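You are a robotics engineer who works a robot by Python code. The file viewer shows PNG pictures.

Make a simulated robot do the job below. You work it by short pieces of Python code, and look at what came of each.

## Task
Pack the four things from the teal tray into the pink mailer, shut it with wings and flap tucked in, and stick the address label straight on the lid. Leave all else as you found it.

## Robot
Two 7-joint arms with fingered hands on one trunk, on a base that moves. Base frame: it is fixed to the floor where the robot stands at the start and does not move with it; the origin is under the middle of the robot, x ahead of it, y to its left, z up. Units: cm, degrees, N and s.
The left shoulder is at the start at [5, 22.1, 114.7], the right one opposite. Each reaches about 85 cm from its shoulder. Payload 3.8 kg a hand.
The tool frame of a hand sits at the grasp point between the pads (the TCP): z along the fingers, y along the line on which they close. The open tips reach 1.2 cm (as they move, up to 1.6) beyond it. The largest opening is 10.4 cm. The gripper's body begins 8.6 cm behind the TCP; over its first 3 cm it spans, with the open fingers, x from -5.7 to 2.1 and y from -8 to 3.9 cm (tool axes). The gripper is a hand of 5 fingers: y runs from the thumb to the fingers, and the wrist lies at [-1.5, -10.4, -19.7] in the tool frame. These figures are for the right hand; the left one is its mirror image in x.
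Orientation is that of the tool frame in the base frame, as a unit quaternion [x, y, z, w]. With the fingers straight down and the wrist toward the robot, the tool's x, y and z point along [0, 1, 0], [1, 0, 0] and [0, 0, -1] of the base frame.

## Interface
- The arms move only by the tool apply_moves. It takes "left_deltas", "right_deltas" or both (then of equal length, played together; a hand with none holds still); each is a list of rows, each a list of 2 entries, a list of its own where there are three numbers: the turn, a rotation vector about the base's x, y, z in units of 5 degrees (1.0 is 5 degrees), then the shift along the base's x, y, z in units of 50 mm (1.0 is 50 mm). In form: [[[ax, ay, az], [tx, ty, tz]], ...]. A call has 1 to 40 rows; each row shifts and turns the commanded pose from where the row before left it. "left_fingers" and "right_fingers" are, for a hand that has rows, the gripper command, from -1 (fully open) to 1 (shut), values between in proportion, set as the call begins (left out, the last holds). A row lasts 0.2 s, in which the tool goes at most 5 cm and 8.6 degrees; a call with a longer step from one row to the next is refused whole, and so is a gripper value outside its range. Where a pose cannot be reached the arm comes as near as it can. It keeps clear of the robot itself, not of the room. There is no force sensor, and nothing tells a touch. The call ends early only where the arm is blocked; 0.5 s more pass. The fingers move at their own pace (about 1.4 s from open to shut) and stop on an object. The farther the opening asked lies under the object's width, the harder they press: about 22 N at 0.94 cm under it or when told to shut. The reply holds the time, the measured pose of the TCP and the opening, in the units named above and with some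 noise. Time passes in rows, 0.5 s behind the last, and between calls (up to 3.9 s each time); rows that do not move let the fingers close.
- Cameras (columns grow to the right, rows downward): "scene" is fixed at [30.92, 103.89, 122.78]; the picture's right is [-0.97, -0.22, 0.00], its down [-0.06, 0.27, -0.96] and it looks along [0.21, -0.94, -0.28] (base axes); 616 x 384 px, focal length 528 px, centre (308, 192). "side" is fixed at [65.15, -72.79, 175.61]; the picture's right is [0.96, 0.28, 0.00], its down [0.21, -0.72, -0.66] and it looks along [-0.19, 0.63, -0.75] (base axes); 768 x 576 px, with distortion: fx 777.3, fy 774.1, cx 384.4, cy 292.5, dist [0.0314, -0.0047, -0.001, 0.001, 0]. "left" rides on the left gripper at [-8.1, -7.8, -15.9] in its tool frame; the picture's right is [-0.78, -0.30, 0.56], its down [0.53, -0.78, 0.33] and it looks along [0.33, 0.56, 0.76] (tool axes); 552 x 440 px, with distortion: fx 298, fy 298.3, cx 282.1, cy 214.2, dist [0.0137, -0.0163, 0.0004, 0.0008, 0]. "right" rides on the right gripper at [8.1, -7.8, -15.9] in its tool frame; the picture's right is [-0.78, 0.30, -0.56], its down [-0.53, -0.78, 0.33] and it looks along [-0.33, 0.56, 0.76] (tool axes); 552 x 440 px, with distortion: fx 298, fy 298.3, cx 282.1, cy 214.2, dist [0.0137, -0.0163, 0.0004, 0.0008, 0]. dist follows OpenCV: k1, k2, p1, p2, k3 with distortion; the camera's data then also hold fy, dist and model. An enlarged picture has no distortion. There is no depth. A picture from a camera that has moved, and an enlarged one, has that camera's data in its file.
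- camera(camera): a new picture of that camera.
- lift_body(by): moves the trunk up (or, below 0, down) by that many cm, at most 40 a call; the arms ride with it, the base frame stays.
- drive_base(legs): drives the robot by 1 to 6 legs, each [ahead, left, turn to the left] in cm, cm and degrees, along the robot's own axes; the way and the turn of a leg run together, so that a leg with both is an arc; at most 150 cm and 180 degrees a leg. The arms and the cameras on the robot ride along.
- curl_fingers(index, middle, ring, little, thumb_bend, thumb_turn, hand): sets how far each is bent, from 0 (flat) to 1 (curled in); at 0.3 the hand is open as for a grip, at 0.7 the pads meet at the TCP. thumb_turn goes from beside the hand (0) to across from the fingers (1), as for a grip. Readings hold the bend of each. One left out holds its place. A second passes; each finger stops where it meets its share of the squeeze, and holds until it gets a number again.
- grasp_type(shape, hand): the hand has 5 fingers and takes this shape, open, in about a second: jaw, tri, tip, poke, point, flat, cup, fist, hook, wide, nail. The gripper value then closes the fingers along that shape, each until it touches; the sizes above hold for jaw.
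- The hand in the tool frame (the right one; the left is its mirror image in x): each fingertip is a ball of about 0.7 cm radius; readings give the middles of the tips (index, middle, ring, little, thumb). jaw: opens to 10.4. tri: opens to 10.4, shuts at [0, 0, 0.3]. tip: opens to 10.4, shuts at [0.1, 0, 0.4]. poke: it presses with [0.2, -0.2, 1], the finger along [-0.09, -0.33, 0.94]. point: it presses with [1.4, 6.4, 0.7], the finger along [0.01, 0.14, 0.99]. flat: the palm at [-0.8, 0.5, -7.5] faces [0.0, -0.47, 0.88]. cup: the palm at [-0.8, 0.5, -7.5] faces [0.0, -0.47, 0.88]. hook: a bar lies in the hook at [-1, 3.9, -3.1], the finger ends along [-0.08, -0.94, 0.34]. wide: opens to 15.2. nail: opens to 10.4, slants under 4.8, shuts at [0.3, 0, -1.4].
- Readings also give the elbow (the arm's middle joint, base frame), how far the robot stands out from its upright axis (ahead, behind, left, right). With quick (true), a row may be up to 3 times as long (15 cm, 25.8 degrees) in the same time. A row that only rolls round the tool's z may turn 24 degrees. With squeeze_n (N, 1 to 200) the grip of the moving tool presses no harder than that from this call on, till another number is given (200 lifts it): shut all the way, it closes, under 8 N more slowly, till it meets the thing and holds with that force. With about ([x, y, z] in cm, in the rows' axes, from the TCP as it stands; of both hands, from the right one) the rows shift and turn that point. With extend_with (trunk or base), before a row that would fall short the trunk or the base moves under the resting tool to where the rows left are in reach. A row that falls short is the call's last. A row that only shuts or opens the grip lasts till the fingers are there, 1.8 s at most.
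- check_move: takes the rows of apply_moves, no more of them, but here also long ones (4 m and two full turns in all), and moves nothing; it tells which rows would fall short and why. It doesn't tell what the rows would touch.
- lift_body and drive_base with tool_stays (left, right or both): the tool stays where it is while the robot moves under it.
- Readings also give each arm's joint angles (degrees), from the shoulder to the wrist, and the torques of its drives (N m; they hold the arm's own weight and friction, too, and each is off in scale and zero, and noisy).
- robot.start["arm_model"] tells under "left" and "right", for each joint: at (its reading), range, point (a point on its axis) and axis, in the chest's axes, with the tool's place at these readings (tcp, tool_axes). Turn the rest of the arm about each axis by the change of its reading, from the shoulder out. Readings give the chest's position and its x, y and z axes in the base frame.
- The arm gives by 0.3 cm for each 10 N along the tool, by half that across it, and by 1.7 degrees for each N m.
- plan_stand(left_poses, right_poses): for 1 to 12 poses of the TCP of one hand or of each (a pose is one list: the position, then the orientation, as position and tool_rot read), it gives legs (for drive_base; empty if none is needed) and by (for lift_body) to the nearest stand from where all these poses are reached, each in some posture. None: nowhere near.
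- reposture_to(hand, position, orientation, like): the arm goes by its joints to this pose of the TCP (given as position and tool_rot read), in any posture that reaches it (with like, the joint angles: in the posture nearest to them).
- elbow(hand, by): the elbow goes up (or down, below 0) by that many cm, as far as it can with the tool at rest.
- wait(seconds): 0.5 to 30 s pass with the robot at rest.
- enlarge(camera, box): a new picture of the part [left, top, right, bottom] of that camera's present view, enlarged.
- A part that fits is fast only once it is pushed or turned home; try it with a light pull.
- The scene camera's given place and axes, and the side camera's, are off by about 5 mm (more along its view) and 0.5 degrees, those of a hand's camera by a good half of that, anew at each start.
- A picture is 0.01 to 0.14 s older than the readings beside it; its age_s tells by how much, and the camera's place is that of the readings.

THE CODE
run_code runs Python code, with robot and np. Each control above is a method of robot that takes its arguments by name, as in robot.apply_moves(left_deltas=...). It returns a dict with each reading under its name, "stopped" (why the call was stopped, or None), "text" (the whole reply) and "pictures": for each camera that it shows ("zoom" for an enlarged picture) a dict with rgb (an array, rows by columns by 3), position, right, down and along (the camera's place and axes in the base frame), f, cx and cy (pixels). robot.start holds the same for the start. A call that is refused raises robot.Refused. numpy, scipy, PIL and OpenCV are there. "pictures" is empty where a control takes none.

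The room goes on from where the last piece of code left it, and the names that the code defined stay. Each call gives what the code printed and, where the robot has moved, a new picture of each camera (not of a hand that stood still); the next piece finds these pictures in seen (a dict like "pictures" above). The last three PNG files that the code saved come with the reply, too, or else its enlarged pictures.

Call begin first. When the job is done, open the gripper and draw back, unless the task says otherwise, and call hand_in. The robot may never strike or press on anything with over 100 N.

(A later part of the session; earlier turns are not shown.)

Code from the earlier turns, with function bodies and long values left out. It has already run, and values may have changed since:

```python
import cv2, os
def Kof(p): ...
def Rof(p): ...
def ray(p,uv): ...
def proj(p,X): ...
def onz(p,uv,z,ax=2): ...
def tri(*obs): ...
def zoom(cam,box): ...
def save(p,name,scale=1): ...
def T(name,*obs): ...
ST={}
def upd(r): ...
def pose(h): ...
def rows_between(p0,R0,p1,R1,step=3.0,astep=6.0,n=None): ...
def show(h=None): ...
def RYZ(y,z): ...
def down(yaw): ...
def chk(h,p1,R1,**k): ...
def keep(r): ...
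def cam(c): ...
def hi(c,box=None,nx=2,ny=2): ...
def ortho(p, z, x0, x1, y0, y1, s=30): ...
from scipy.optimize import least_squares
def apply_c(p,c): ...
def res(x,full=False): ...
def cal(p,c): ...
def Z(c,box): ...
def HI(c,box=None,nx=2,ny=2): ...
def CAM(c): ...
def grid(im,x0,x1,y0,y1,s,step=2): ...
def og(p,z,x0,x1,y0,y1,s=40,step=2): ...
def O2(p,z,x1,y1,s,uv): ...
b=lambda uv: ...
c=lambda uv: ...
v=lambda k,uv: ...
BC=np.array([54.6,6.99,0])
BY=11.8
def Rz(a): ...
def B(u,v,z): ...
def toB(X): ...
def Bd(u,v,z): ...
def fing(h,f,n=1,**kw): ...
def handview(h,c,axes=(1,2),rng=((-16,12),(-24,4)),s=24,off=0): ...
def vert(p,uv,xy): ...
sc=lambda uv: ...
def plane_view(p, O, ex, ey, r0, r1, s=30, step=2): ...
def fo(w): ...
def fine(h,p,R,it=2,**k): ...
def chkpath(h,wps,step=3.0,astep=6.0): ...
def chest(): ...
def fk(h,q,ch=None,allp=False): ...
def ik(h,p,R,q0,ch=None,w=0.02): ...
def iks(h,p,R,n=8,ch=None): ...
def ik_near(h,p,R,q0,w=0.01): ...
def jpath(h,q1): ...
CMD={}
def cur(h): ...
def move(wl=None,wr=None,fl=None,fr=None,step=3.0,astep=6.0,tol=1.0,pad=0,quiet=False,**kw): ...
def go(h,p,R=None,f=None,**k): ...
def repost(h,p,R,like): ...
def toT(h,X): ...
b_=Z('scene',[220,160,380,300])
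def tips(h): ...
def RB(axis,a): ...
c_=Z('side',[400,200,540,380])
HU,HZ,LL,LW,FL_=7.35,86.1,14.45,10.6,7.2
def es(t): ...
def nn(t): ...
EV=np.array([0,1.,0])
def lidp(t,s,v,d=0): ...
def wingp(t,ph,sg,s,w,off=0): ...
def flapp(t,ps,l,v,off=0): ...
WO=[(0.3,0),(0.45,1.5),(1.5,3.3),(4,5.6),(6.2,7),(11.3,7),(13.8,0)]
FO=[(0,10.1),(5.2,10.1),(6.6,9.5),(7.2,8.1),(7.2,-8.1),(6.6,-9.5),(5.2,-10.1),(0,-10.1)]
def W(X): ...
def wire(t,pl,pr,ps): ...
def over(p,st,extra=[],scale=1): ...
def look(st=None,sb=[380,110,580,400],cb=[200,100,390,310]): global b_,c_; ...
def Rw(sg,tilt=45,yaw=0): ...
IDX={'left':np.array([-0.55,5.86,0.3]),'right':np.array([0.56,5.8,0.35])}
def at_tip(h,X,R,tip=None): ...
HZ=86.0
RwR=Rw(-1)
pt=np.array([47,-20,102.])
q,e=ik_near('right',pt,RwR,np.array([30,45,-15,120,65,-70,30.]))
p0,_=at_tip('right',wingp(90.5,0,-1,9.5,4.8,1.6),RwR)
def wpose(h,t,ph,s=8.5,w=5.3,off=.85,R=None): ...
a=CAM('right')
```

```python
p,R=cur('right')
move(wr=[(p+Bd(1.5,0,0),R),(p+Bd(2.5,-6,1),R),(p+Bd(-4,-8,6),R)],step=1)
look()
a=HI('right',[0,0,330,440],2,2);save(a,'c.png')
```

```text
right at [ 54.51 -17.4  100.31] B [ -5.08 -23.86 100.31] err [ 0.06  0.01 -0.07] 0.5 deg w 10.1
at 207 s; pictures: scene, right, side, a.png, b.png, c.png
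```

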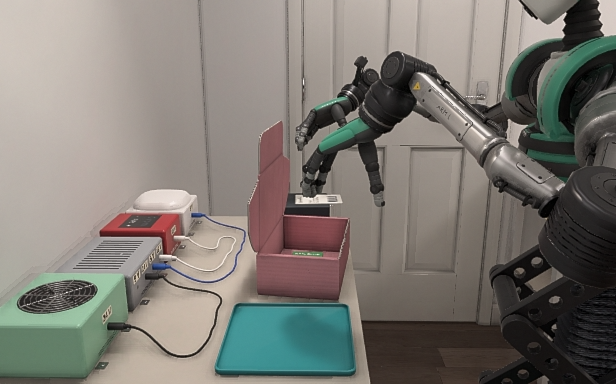

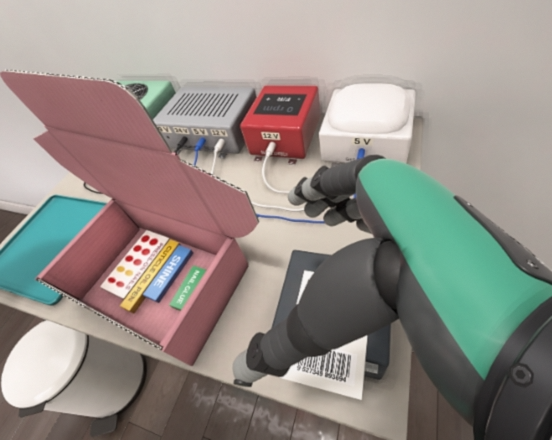

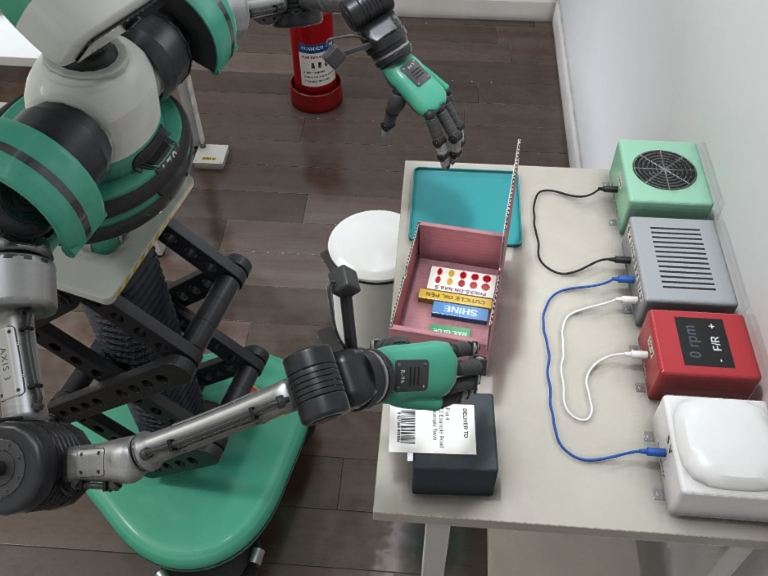

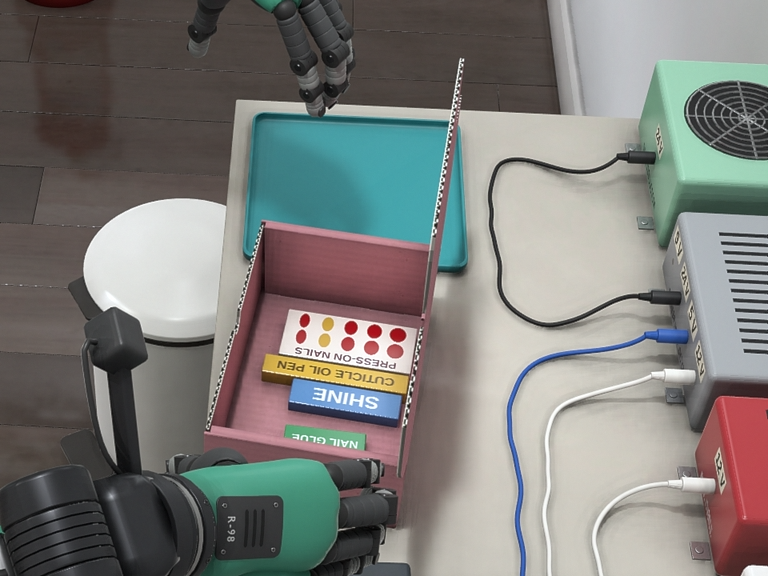

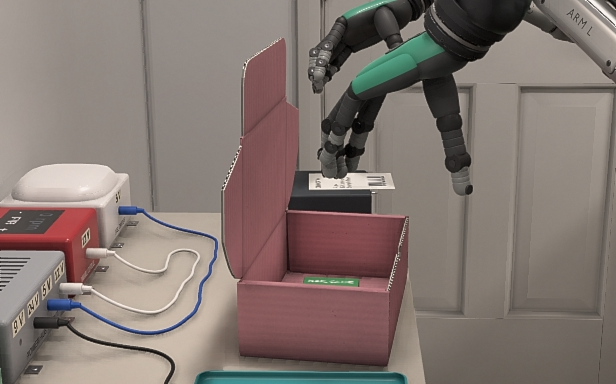

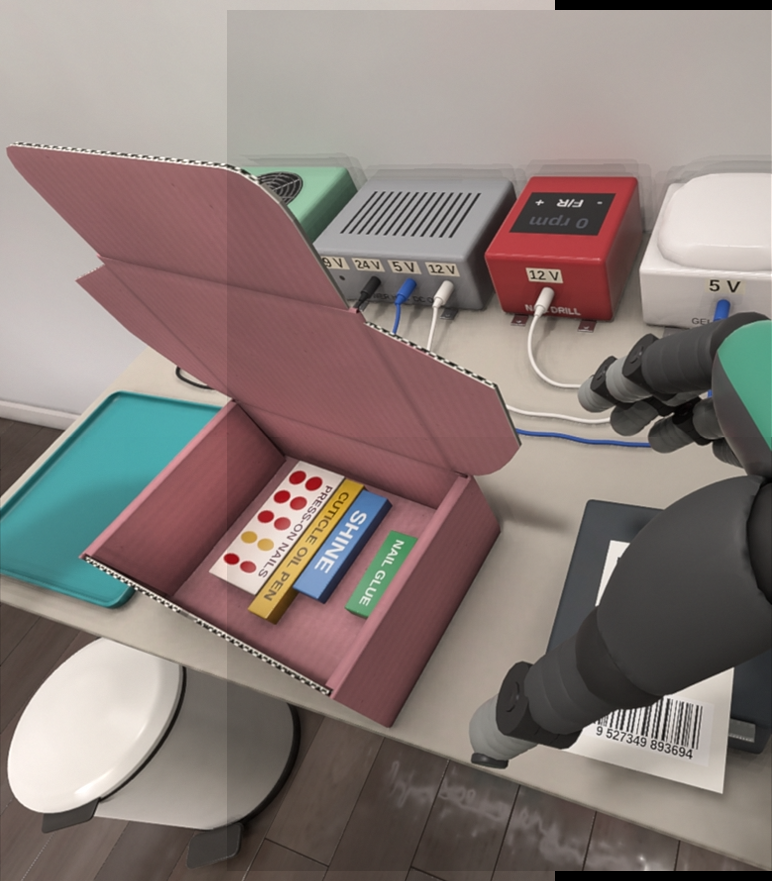

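```python
STATE=dict(t=90.5,pl=0,pr=0,ps=2)
def mp(name,t,pl,pr,ps):
    d={'FLt':(-7.45,11.75,86),'FRt':(-7.45,-11.75,86),'BLt':(7.4,11.75,86),'BRt':(7.4,-11.75,86),'FLb':(-7.45,11.75,78.05),'FRb':(-7.45,-11.75,78.05),'BLb':(7.4,11.75,78.05),'BRb':(7.4,-11.75,78.05)}
    if name in d: return np.array(d[name])
    return {'WL':wingp(t,pl,1,11.3,7),'WR':wingp(t,pr,-1,11.3,7),'WL2':wingp(t,pl,1,6.2,7),'WR2':wingp(t,pr,-1,6.2,7),'LL':lidp(t,LL,10.4),'LR':lidp(t,LL,-10.4),
     'PL':flapp(t,ps,7.1,8.6),'PR':flapp(t,ps,7.1,-8.6)}[name]
def fit(obs,setit=True):
    global BC,BY
    x0=np.array([BC[0],BC[1],BY,STATE['t'],STATE['pl'],STATE['pr'],STATE['ps']])
    def f(x):
        r=[]
        for p,d in obs:
            for k,uv in d.items():
                X=np.array([x[0],x[1],0])+Rz(x[2]).apply(mp(k,*x[3:]));o,v=ray(p,uv);e=(X-o)-v*((X-o)@v);r+=list(e)
        return np.concatenate([r,(x-x0)*[.003,.003,.002,.0005,.0005,.0005,.0005]])
    s=least_squares(f,x0,loss='soft_l1',f_scale=.2)
    print('fit',s.x,'res',np.linalg.norm(s.fun[:-7].reshape(-1,3),axis=1))
    if setit:
        BC=np.array([s.x[0],s.x[1],0]);BY=s.x[2];STATE.update(zip(['t','pl','pr','ps'],s.x[3:]))
def S(): return tuple(STATE[k] for k in('t','pl','pr','ps'))
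BC0,BY0=BC.copy(),BY
fit([(c_,dict(FLt=(262,221),FRt=(205,432))),(b_,dict(FLt=(391,293),FLb=(388,366),BLb=(240,356),BLt=(238,282),FRt=(408,216),WL=(223,188),LL=(243,139))),
     (a,dict(FLt=(80,556),FRt=(332,696),FRb=(389,724),BRb=(501,530),BRt=(471,477),WR=(497,387),WR2=(520,443),WL=(77,280),LR=(360,313),LL=(98,258)))])
save(over(a,S()),'c.png');save(over(b_,S()),'b.png')
```

```text
fit [52.89  7.59  4.4  88.52 -1.1  -0.31  2.  ] res [0.05 0.41 0.37 0.15 0.14 0.08 0.44 0.17 0.34 0.2  0.03 0.2  0.3  0.18 0.09 0.25 0.31 0.29 0.17]
at 207 s; pictures: c.png, b.png
```

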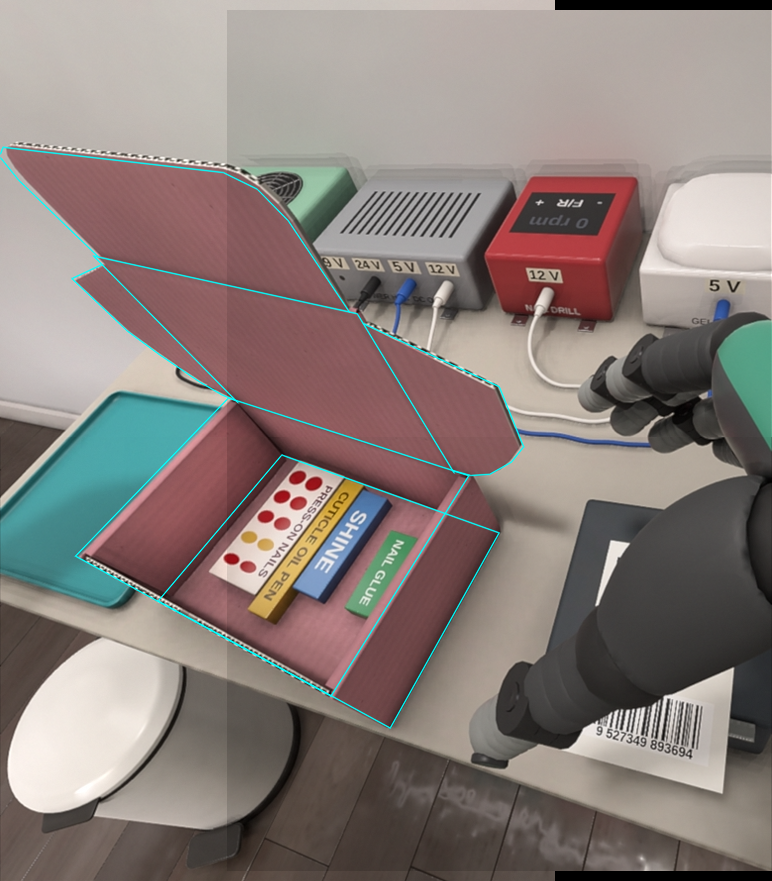

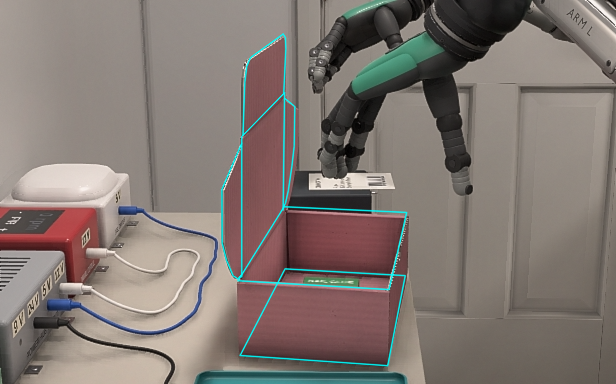

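```python
def Rpitch(a,yaw=None):
    # fingers ahead; a = tilt of z from straight down toward ahead
    a=np.radians(a);return Rz(BY if yaw is None else yaw)*RYZ([np.cos(a),0,np.sin(a)],[np.sin(a),0,-np.cos(a)])
def B0(u,v,z): return BC0+Rz(BY0).apply([u,v,z])
Rq=Rpitch(40,8)
start=B(-11,-9,82.5)
chkpath('right',[(B(-14,-12,96),Rq),(start,Rq),(B0(-8.3,-8,82.5),Rq)])
move(wr=[(B(-14,-12,96),Rq),(start,Rq)],fr=1,step=2.5,squeeze_n=5)
print(toB(tips('right')));show('right')
```

```text
18 right hand would fall short: row 7, 8, 9, 10, 11 (row 7: joint 4 at its end (1 is at the shoulder); short by 0.8 cm and 2.0 degrees; another posture of the arm reaches the last pose; with extend_with the robot looks for a place from which the rows are in reach)
right at [ 45.84 -10.37  97.76] B [ -8.41 -17.37  97.76] err [ 3.23 -8.14 15.26] 24.9 deg w 4.82
t: 211.0
left_position: [43.18, 21.8, 98.82]
left_tool_rot: [0.821, 0.571, 0.001, 0.001]
left_grip_width: 9.58
left_shape: jaw
left_bend: [0.31, 0.3, 0.3, 0.34, 0.34, 0.97]
left_fingertips: [[-0.58, 5.84, 0.3], [1.12, 5.88, 0.53], [2.76, 5.92, 0.08], [4.26, 5.29, -1.69], [0.0, -5.95, 0.09]]
left_joint angles: [36.7, 67.4, -14.8, 135.0, 67.1, -82.3, 29.3]
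left_joint torques: [8.57, 7.4, 5.97, 1.08, -0.41, 0.7, -0.02]
left_elbow: [13.23, 48.94, 105.16]
right_position: [45.84, -10.37, 97.76]
right_tool_rot: [0.626, 0.735, 0.261, 0.009]
right_grip_width: 4.82
right_shape: jaw
right_bend: [0.56, 0.5, 0.51, 0.52, 0.5, 1.0]
right_fingertips: [[0.56, 2.54, 0.41], [-1.1, 3.3, 0.4], [-2.68, 3.36, 0.04], [-4.29, 3.26, -1.25], [-0.04, -3.26, 0.29]]
right_joint angles: [30.0, 60.1, -29.7, 143.8, 27.2, -60.5, 65.4]
right_joint torques: [8.95, 7.89, 4.67, 4.28, -0.89, 0.57, -0.08]
right_elbow: [13.31, -46.72, 100.34]
right hand out of reach, approached as far as the arm can: row 7 (row 7: joint 4 at its end (1 is at the shoulder); short by 0.8 cm and 2.0 degrees)
right joints allow a turn about the tool's z of: [0.0, -40.0]
trunk travel left (down, up): [-22.1, 23.6]
robot x, y, heading: [-0.07, 0.12, 0.0]
stands out: [51.3, 31.6, 56.6, 54.1]
chest position: [1.3, 0.06, 114.77]
chest axes: [[0.9892, 0.0, -0.1464], [0.0, 1.0, 0.0001], [0.1464, -0.0001, 0.9892]]
Traceback (most recent call last):
  File "code47", line 9, in <module>
    move(wr=[(B(-14,-12,96),Rq),(start,Rq)],fr=1,step=2.5,squeeze_n=5)
    ~~~~^^^^^^^^^^^^^^^^^^^^^^^^^^^^^^^^^^^^^^^^^^^^^^^^^^^^^^^^^^^^^^
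  File "code23", line 28, in move
    print(r['text']);raise RuntimeError('fell short')
                     ^^^^^^^^^^^^^^^^^^^^^^^^^^^^^^^^
RuntimeError: fell short
at 211 s; pictures: scene, right, side
```

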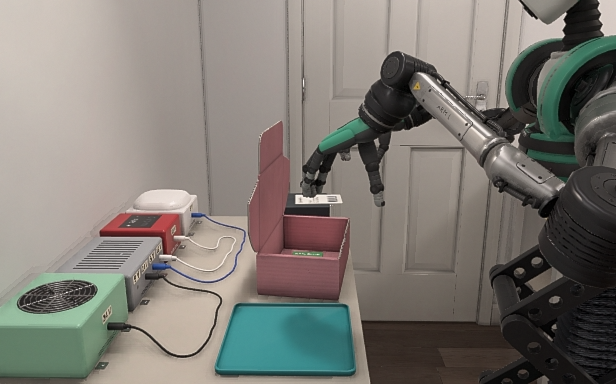

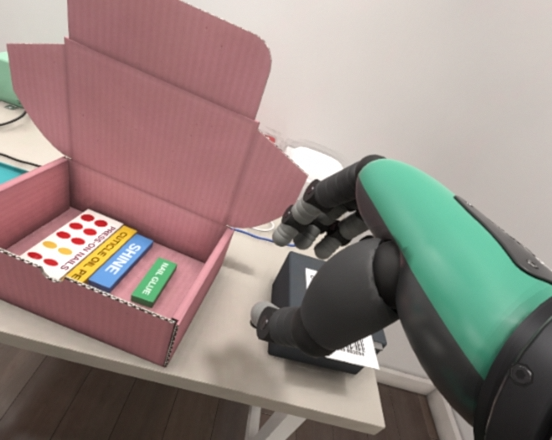

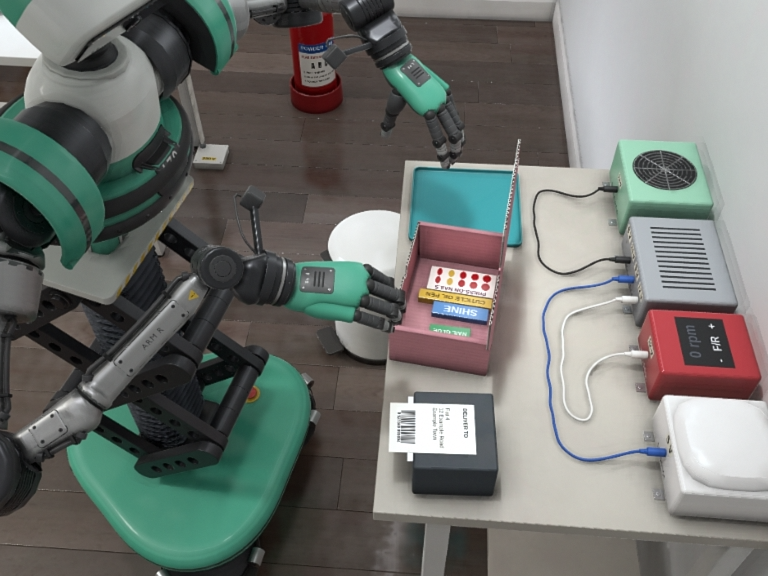

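```python
def safe(h,wps,**k):
    t=chkpath(h,wps)
    if 'every row' not in t: raise RuntimeError('not in reach')
    return move(wl=wps,**k) if h=='left' else move(wr=wps,**k)
Rq=Rpitch(25,8)
safe('right',[(B(-14,-10,93),Rpitch(5,8)),(B(-13.5,-9,84),Rpitch(20,8)),(B(-11.5,-8.5,82.5),Rq)],fr=1,step=2.5)
print(toB(tips('right')));show('right')
```

```text
10 every row is in reach
right at [44.82 -8.96 96.73] B [ -9.32 -15.88  96.73] err [ 2.74 -7.19 14.23] 15.7 deg w 0.0
t: 214.5
left_position: [43.19, 21.77, 98.87]
left_tool_rot: [0.821, 0.571, 0.001, 0.001]
left_grip_width: 9.58
left_shape: jaw
left_bend: [0.31, 0.3, 0.3, 0.34, 0.34, 0.97]
left_fingertips: [[-0.58, 5.84, 0.3], [1.12, 5.88, 0.53], [2.76, 5.92, 0.08], [4.26, 5.29, -1.69], [0.0, -5.95, 0.09]]
left_joint angles: [36.7, 67.4, -14.8, 135.0, 67.1, -82.3, 29.3]
left_joint torques: [8.47, 7.13, 5.96, 0.76, -0.41, 0.66, -0.02]
left_elbow: [13.23, 48.94, 105.16]
right_position: [44.82, -8.96, 96.73]
right_tool_rot: [0.634, 0.744, 0.212, 0.014]
right_grip_width: 0.0
right_shape: jaw
right_bend: [0.7, 0.71, 0.71, 0.71, 0.71, 1.0]
right_fingertips: [[0.64, 0.45, 0.43], [-1.12, 0.19, 0.39], [-2.69, 0.44, -0.02], [-4.29, 0.6, -1.24], [-0.03, -0.55, 0.18]]
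right_joint angles: [36.0, 54.0, -35.5, 143.8, 26.7, -71.7, 62.7]
right_joint torques: [8.61, 6.27, 4.65, 4.62, -0.94, 0.53, -0.01]
right_elbow: [15.99, -44.57, 99.01]
right hand out of reach, approached as far as the arm can: row 2 (row 2: joint 4 at its end (1 is at the shoulder); short by 2.2 cm and 5.0 degrees)
right joints allow a turn about the tool's z of: [90.0, -240.0]
trunk travel left (down, up): [-22.1, 23.6]
robot x, y, heading: [-0.07, 0.12, 0.0]
stands out: [51.0, 31.6, 56.6, 51.9]
chest position: [1.26, 0.03, 114.78]
chest axes: [[0.9893, 0.0, -0.146], [0.0, 1.0, 0.0004], [0.146, -0.0004, 0.9893]]
Traceback (most recent call last):
  File "code48", line 7, in <module>
    safe('right',[(B(-14,-10,93),Rpitch(5,8)),(B(-13.5,-9,84),Rpitch(20,8)),(B(-11.5,-8.5,82.5),Rq)],fr=1,step=2.5)
    ~~~~^^^^^^^^^^^^^^^^^^^^^^^^^^^^^^^^^^^^^^^^^^^^^^^^^^^^^^^^^^^^^^^^^^^^^^^^^^^^^^^^^^^^^^^^^^^^^^^^^^^^^^^^^^^
  File "code48", line 5, in safe
    return move(wl=wps,**k) if h=='left' else move(wr=wps,**k)
                                              ~~~~^^^^^^^^^^^^
  File "code23", line 28, in move
    print(r['text']);raise RuntimeError('fell short')
                     ^^^^^^^^^^^^^^^^^^^^^^^^^^^^^^^^
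RuntimeError: fell short
at 215 s; pictures: scene, right, side
```

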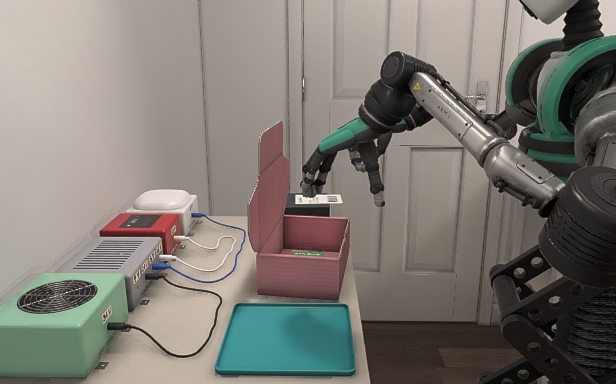

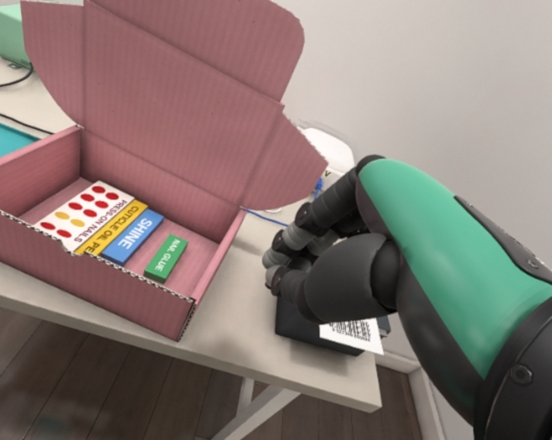

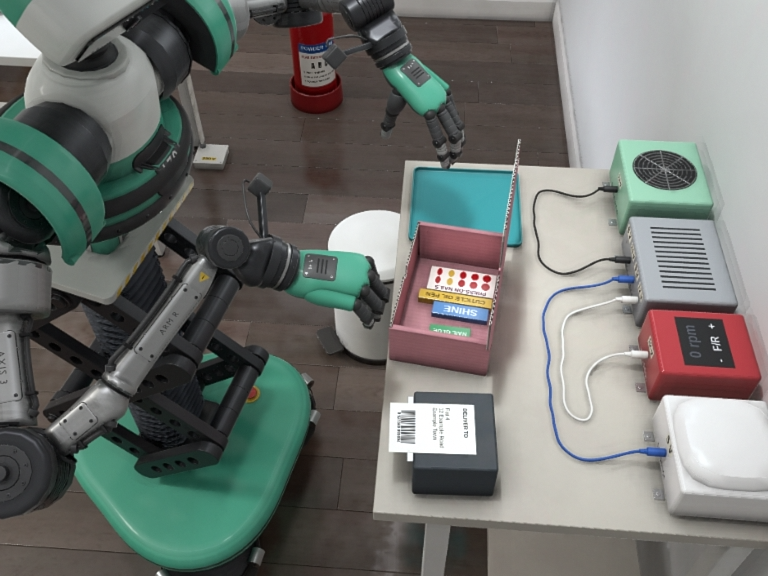

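```python
r=upd(robot.drive_base(legs=[[-7.1,-5.9,0],[0,0,11.8]]));CMD.clear();print(r['text'])
a=HI('right',[0,0,420,440],2,2);save(over(a,S()),'c.png')
a2=HI('left',[130,0,552,440],2,2);save(over(a2,S()),'b.png')
```

```text
t: 218.8
left_position: [30.68, 24.02, 98.92]
left_tool_rot: [0.759, 0.652, 0.001, 0.002]
left_grip_width: 9.58
left_shape: jaw
left_bend: [0.31, 0.3, 0.3, 0.34, 0.34, 0.97]
left_fingertips: [[-0.58, 5.84, 0.3], [1.12, 5.88, 0.53], [2.76, 5.92, 0.08], [4.26, 5.29, -1.69], [0.0, -5.95, 0.09]]
left_joint angles: [36.7, 67.5, -14.8, 135.0, 67.1, -82.3, 29.3]
left_joint torques: [9.53, 6.68, 5.65, 0.72, -0.47, 0.54, -0.02]
left_elbow: [-4.08, 44.25, 105.03]
right_position: [38.41, -5.59, 96.66]
right_tool_rot: [0.555, 0.804, 0.211, -0.008]
right_grip_width: 0.0
right_shape: jaw
right_bend: [0.7, 0.71, 0.71, 0.71, 0.71, 1.0]
right_fingertips: [[0.64, 0.45, 0.43], [-1.12, 0.19, 0.39], [-2.69, 0.44, -0.02], [-4.29, 0.6, -1.24], [-0.03, -0.55, 0.18]]
right_joint angles: [36.0, 54.0, -35.5, 143.8, 26.7, -71.7, 62.7]
right_joint torques: [8.63, 6.32, 4.54, 4.7, -1.02, 0.53, 0.02]
right_elbow: [17.23, -46.63, 99.13]
trunk travel left (down, up): [-22.1, 23.6]
robot x, y, heading: [-7.35, -6.31, 11.7]
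stands out: [51.0, 36.1, 56.6, 51.9]
chest position: [-6.07, -5.72, 114.75]
chest axes: [[0.9687, 0.2005, -0.1462], [-0.2026, 0.9793, 0.0006], [0.1433, 0.029, 0.9893]]
at 224 s; pictures: scene, right, left, side, c.png, b.png
```

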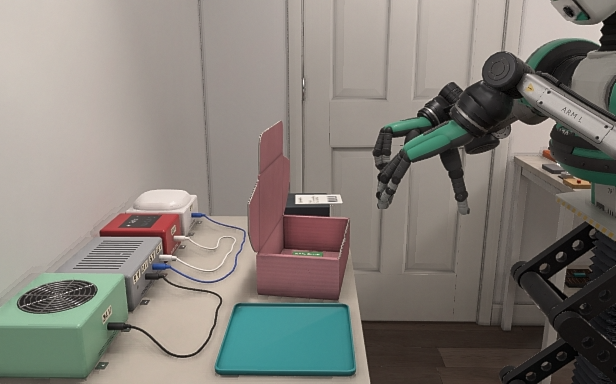

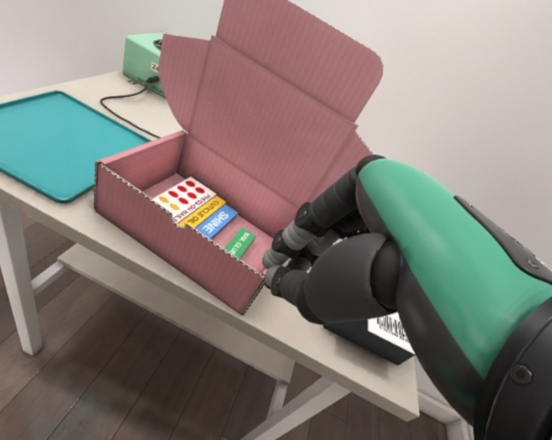

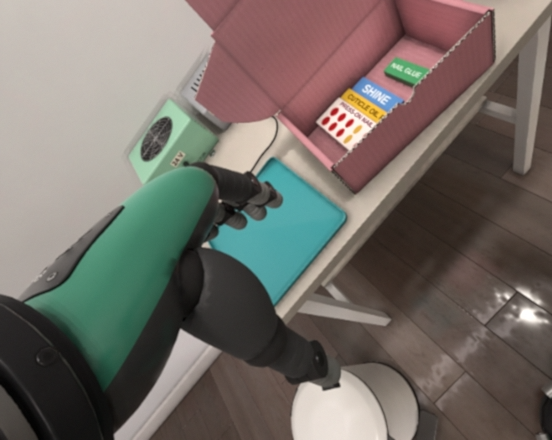

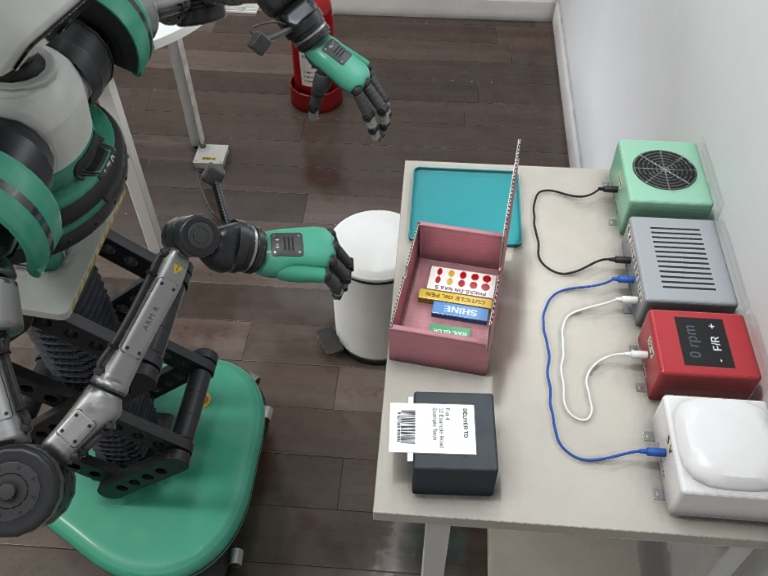

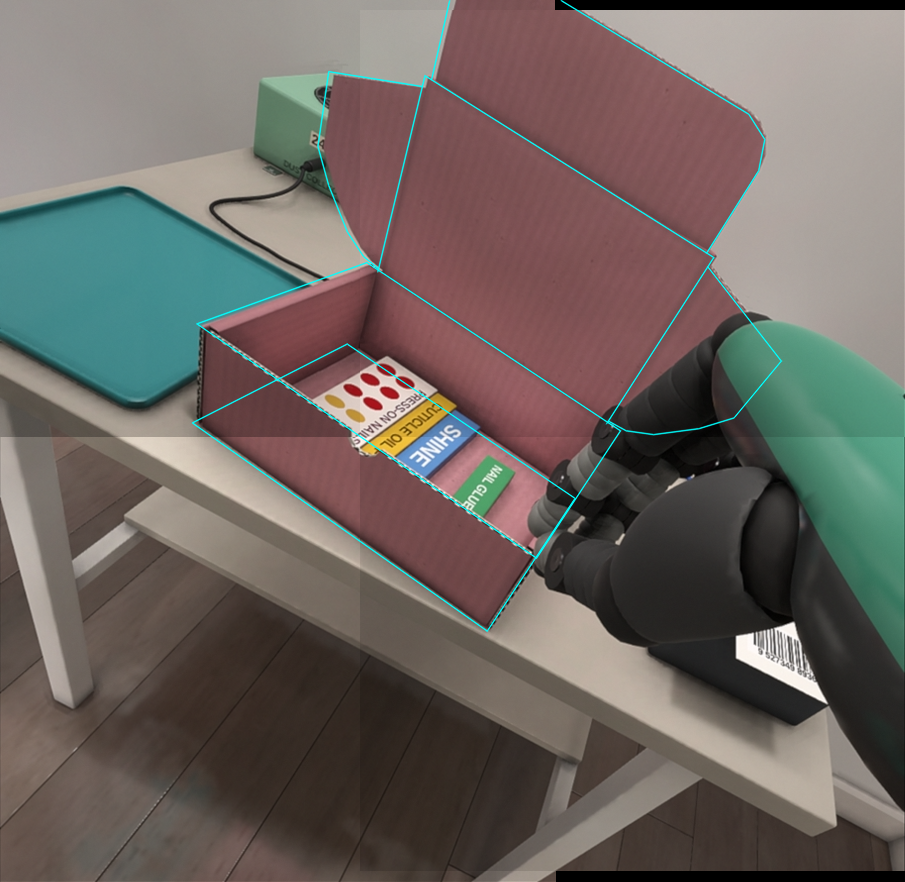

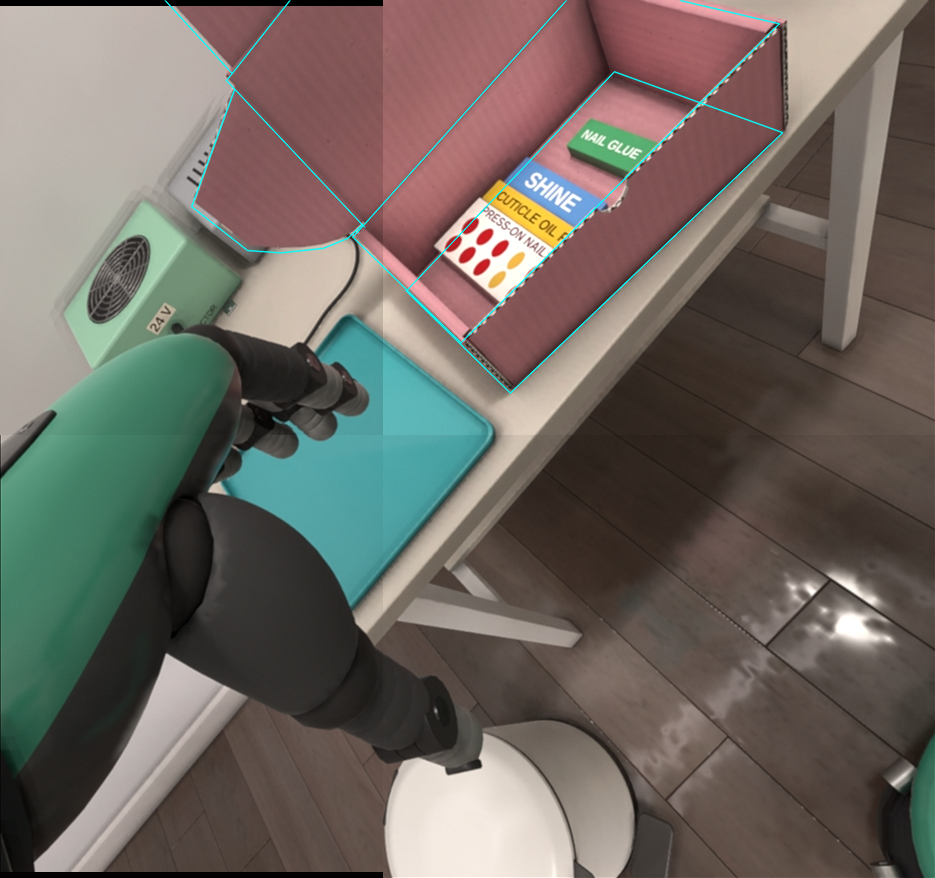

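```python
Rq=Rpitch(35,9)
safe('right',[(B(-13.5,-9,90),Rpitch(25,9)),(B(-12.5,-8,81.3),Rq)],step=2.5)
go('right',B0(-9.8,-7.6,81.2),Rq,step=.5)
go('right',B0(-13,-7.6,81.5),Rq,step=1.5)
look()
```

```text
7 every row is in reach
right at [41.11 -1.29 81.39] B [-12.43  -7.95  81.39] err [0.07 0.06 0.09] 0.2 deg w 0.0
right at [46.72 -2.39 81.31] B [-6.92 -9.48 81.31] err [0.16 0.06 0.11] 0.2 deg w 0.0
right at [43.49 -3.09 81.61] B [-10.19  -9.93  81.61] err [0.06 0.02 0.11] 0.2 deg w 0.0
at 234 s; pictures: scene, right, side, a.png, b.png
```

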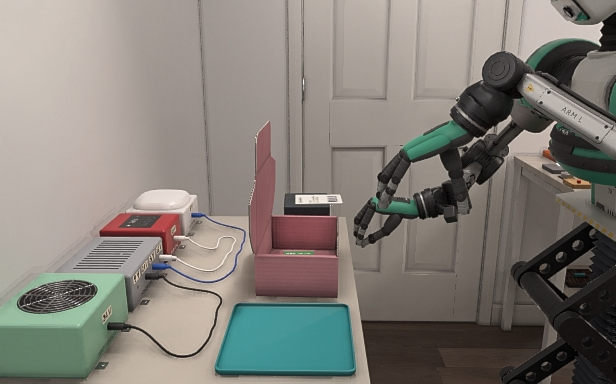

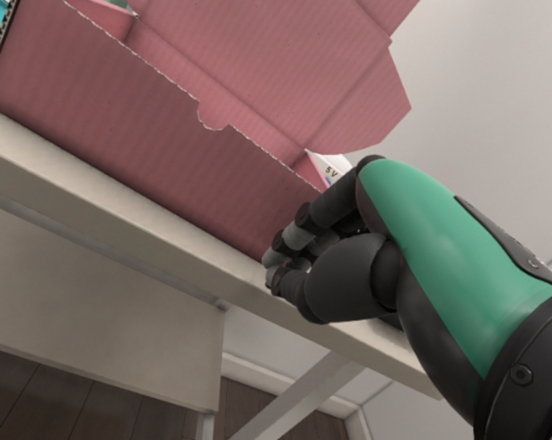

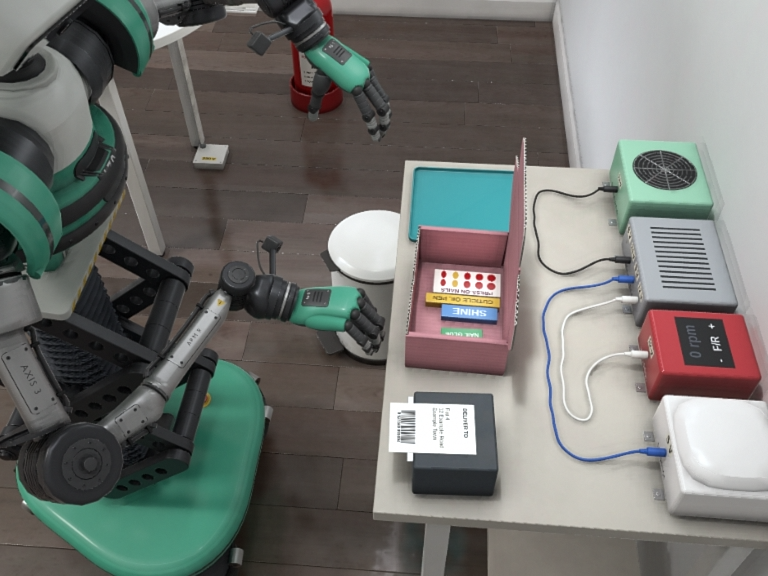

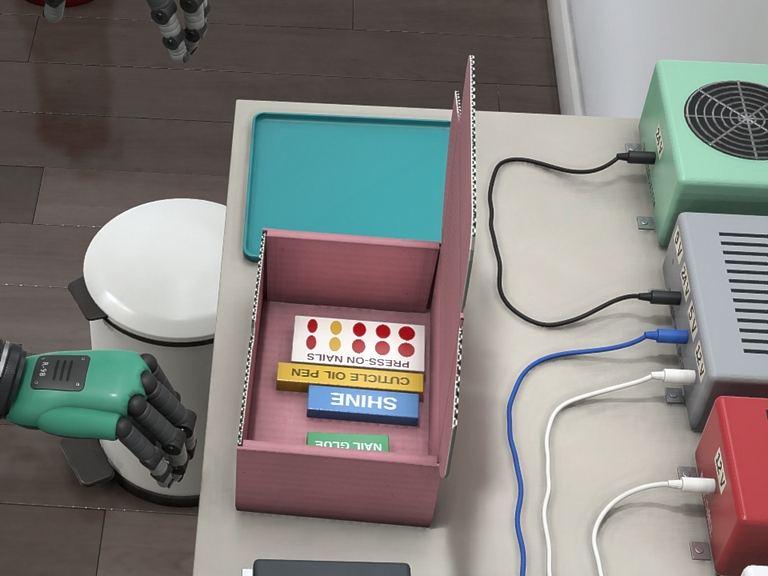

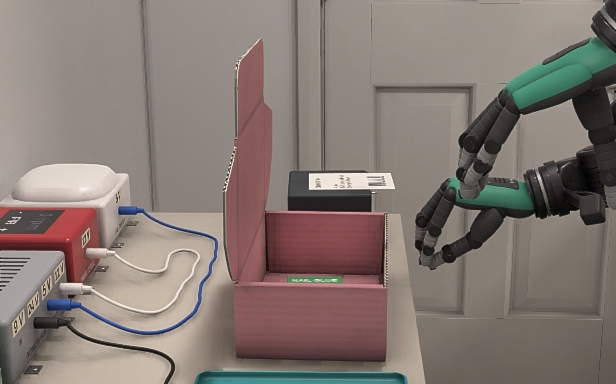

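```python
Rq=Rpitch(35,11.8)
go('right',B0(-12,-3.8,81.2),Rq,step=1.5)
go('right',B0(-8.6,-3.8,81.2),Rq,step=.4)
safe('right',[(B0(-13,-4,82),Rq),(B0(-14,-10,92),Rpitch(10,11.8)),(B0(-10,-18,98),Rz(0)*Rpitch(0,11.8))],step=2)
a=HI('right',[0,0,330,440],2,2)
look();save(a,'c.png')
```

```text
right at [43.64  0.81 81.21] B [-9.74 -6.05 81.21] err [ 0.01 -0.01  0.01] 0.2 deg w 0.0
right at [47.1   1.59 81.29] B [-6.23 -5.54 81.29] err [0.14 0.08 0.09] 0.3 deg w 0.0
11 every row is in reach
right at [ 48.57 -12.73  97.95] B [ -5.87 -19.93  97.95] err [ 0.08 -0.06 -0.05] 0.1 deg w 0.0
at 247 s; pictures: scene, right, side, a.png, b.png, c.png
```

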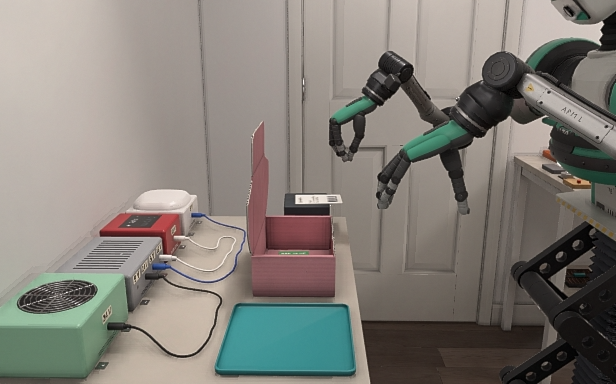

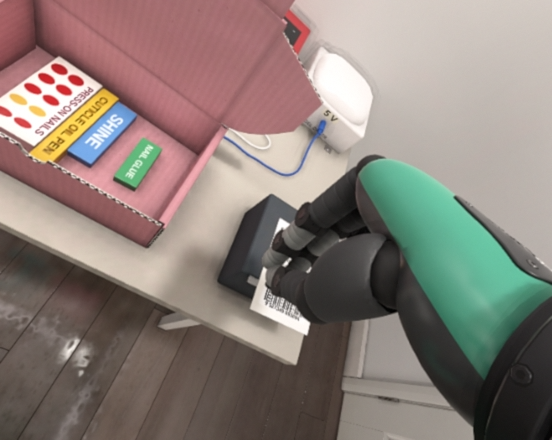

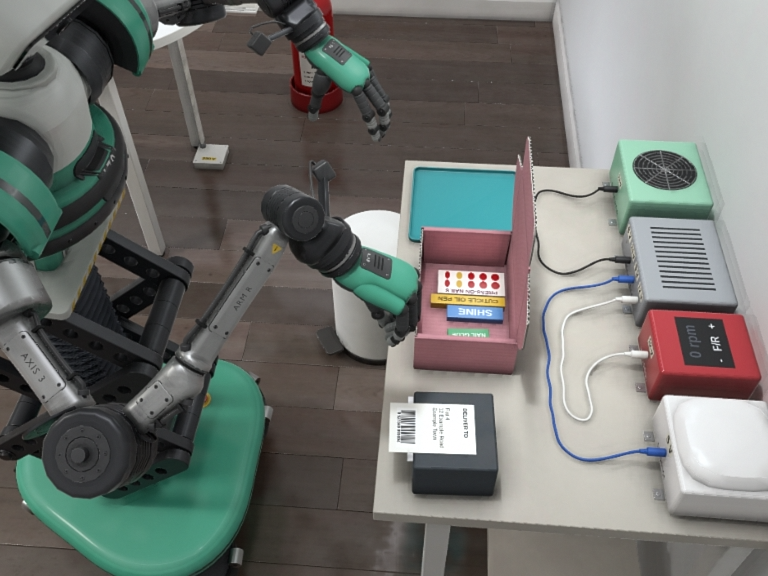

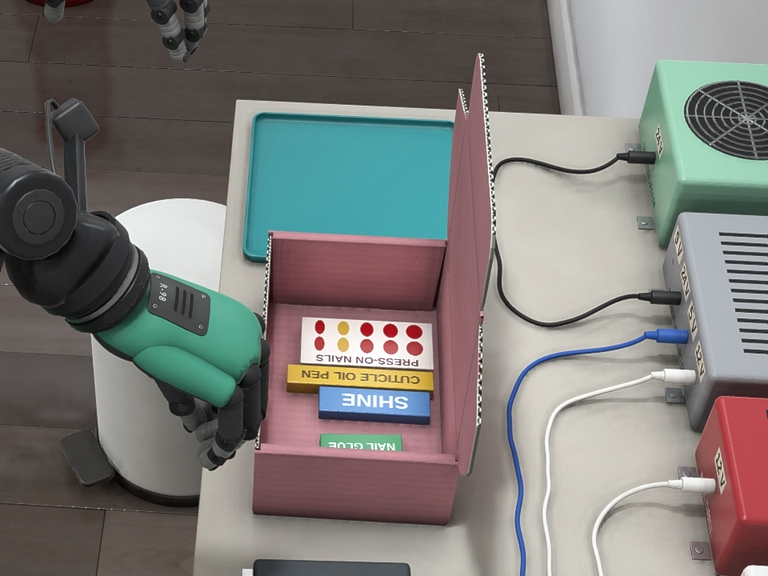

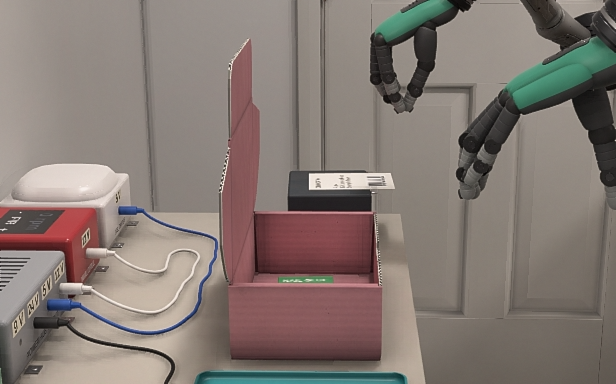

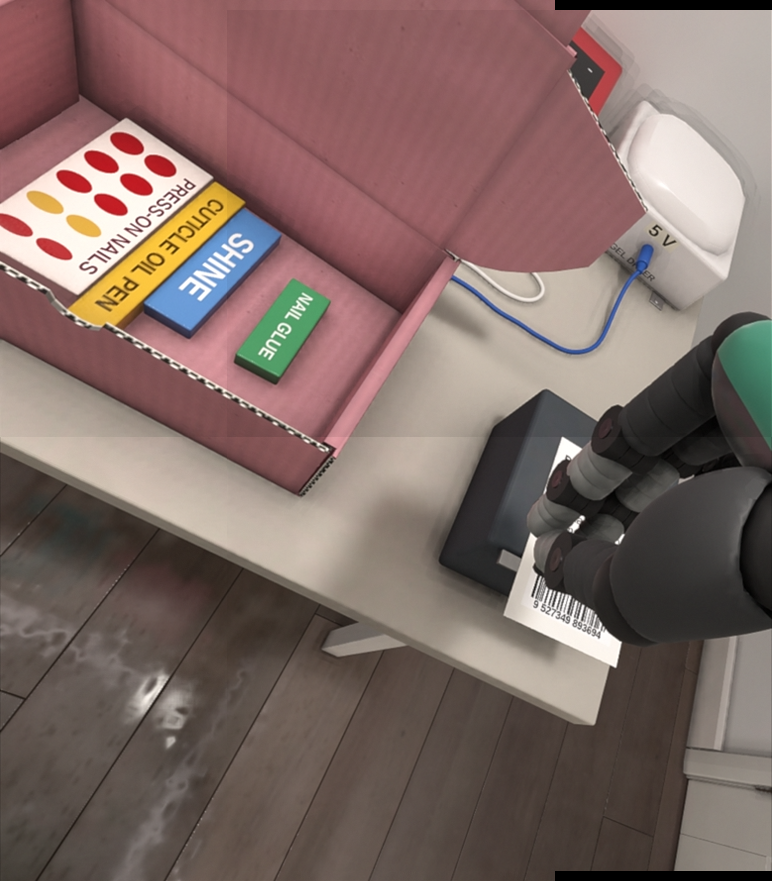

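```python
fit([(c_,dict(FLt=(269,232),FRt=(254,449),FRb=(253,514),BRb=(448,525),BRt=(457,458),WL=(460,90))),(b_,dict(FLt=(382,288),FLb=(380,361),BLb=(231,359),BLt=(229,284),FRt=(375,213),WL=(220,190),LL=(232,138))),
     (a,dict(FRt=(336,456),FRb=(302,495),BRt=(457,261),WR=(646,210),WR2=(592,267),LR=(574,55)))])
go('left',B(-12,22,98),down(BY))
ims=[]
r=upd(robot.grasp_type(shape='flat',hand='left'));print('flat',ST['left_bend'],ST['left_fingertips']);ims.append(handview('left','scene',rng=((-14,14),(-22,4))))
r=upd(robot.grasp_type(shape='point',hand='left'));print('point',ST['left_bend'],ST['left_fingertips']);ims.append(handview('left','scene',rng=((-14,14),(-22,4))))
r=upd(robot.curl_fingers(index=0,hand='left'));print('stick',ST['left_bend'],ST['left_fingertips']);ims.append(handview('left','scene',rng=((-14,14),(-22,4))))
save(np.hstack(ims[:2]),'a.png');save(ims[2],'b.png')
```

```text
fit [55.15  7.79 11.93 88.47 -1.14 -3.6   2.  ] res [0.14 0.43 0.25 0.25 0.6  0.33 0.27 0.17 0.09 0.04 0.48 0.16 0.11 0.29 0.36 0.13 0.02 0.29 0.32]
left at [38.82 26.83 97.88] B [-12.04  22.    97.88] err [-0.04 -0.01 -0.12] 0.3 deg w 9.58
flat [0.02, 0.04, 0.04, 0.04, 0.32, 0.15] [[-1.1, 9.2, -1.97], [1.1, 10.12, -1.38], [3.25, 9.31, -1.99], [5.45, 7.29, -3.27], [-4.82, 5.2, -4.47]]
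point [0.28, 0.99, 0.98, 0.96, 0.98, 0.6] [[-1.42, 6.36, 0.08], [1.03, -0.77, -5.55], [2.46, -1.01, -5.92], [3.77, -1.11, -6.22], [-1.85, 3.42, -2.78]]
stick [0.16, 1.0, 1.0, 1.0, 0.99, 0.86] [[-1.02, 7.8, -0.81], [1.1, -0.71, -5.79], [2.42, -0.97, -6.36], [3.71, -0.98, -6.59], [-1.94, 3.11, -2.59]]
at 253 s; pictures: scene, left, side, a.png, b.png
```

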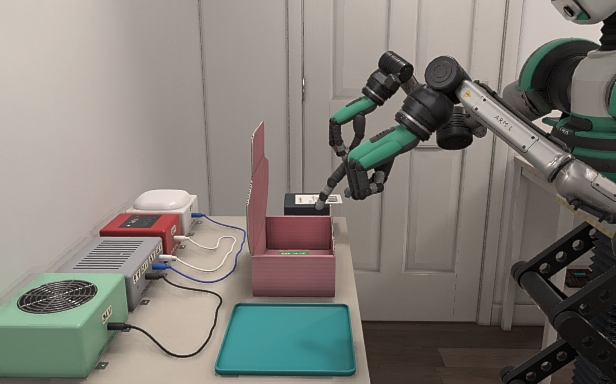

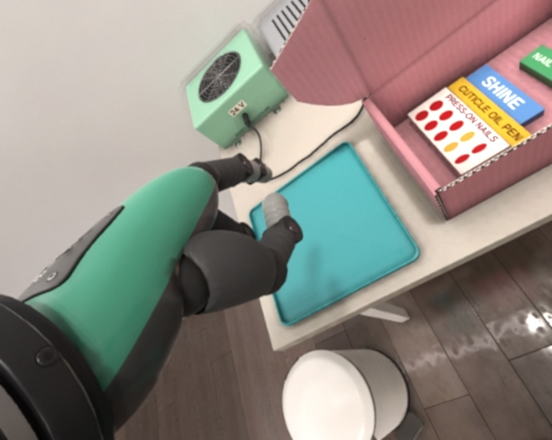

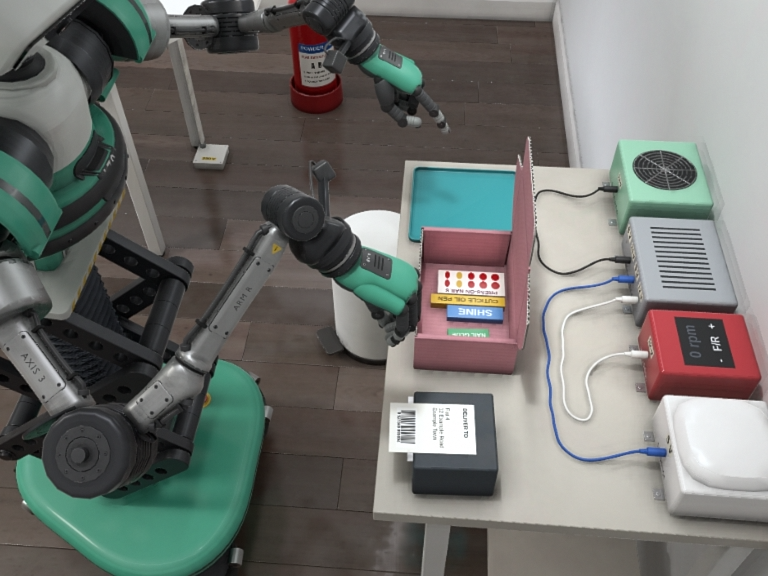

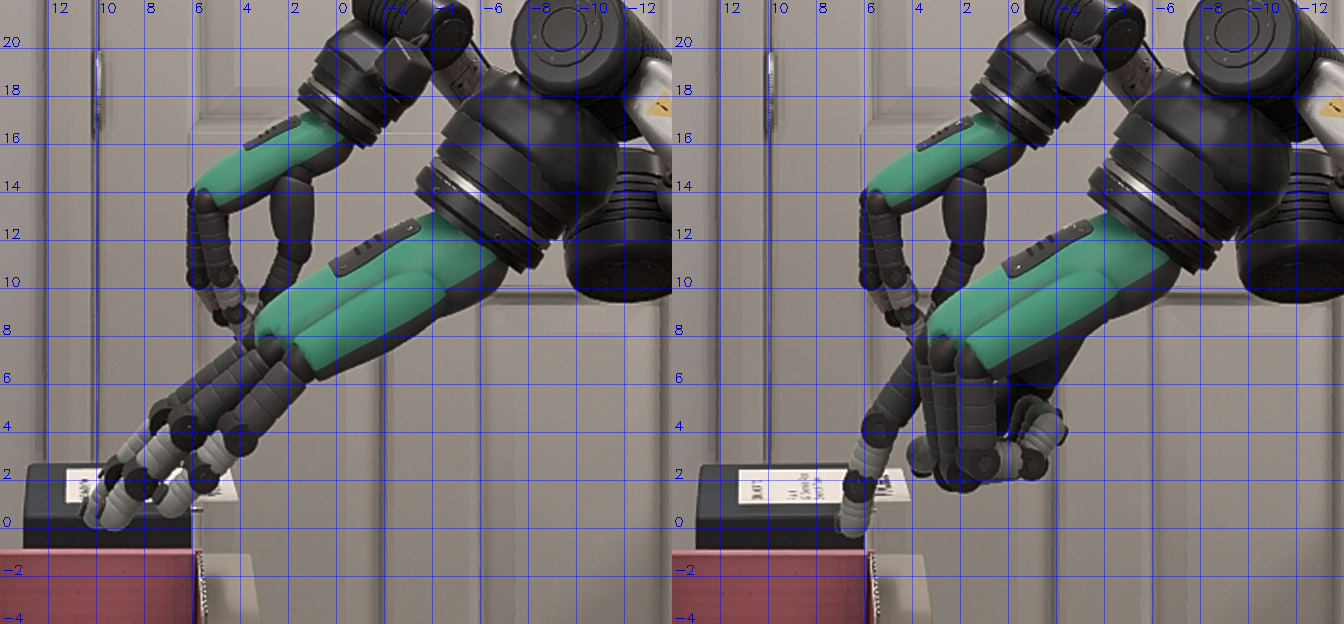

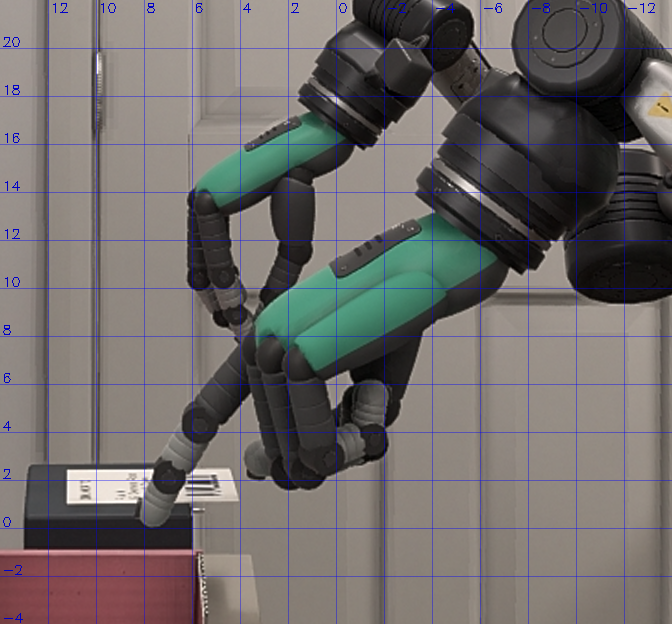

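```python
upd(robot.curl_fingers(index=0,hand='left'))
upd(robot.grasp_type(shape='point',hand='right'));upd(robot.wait(seconds=1.5))
print(ST['left_fingertips'],ST['right_fingertips'])
def tipT(h,i=0): return np.array(ST[h+'_fingertips'][i])
def tp(h,X,R): return (W(X)-R.apply(tipT(h)),R)
STATE.update(pl=0,pr=-1)
RstL=Rpitch(42,BY-22);RpR=Rpitch(0,BY+22)
t=STATE['t']
pathL=[tp('left',lidp(t,10,6,14),RstL),tp('left',lidp(t,9.5,0.7,5),RstL),tp('left',lidp(t,9.5,0.5,1.1),RstL)]
pathR=[tp('right',flapp(t,2,10.5,-12,-8),RpR),tp('right',flapp(t,2,10.5,0.5,2),RpR),tp('right',flapp(t,2,5.6,0.5,1.6),RpR)]
chkpath('left',pathL);chkpath('right',pathR+[tp('right',flapp(t,a,5.6,0.5,.85),RpR) for a in range(0,121,15)])
```

```text
[[-1.12, 9.62, -2.42], [1.1, -0.71, -5.79], [2.42, -0.97, -6.36], [3.71, -0.98, -6.59], [-1.94, 3.11, -2.59]] [[1.47, 6.12, -0.05], [-0.89, -0.75, -5.67], [-2.55, -1.02, -6.21], [-3.78, -1.02, -6.68], [1.72, 3.0, -2.73]]
14 every row is in reach
22 every row is in reach
at 258 s; pictures: scene, right, left, side
```

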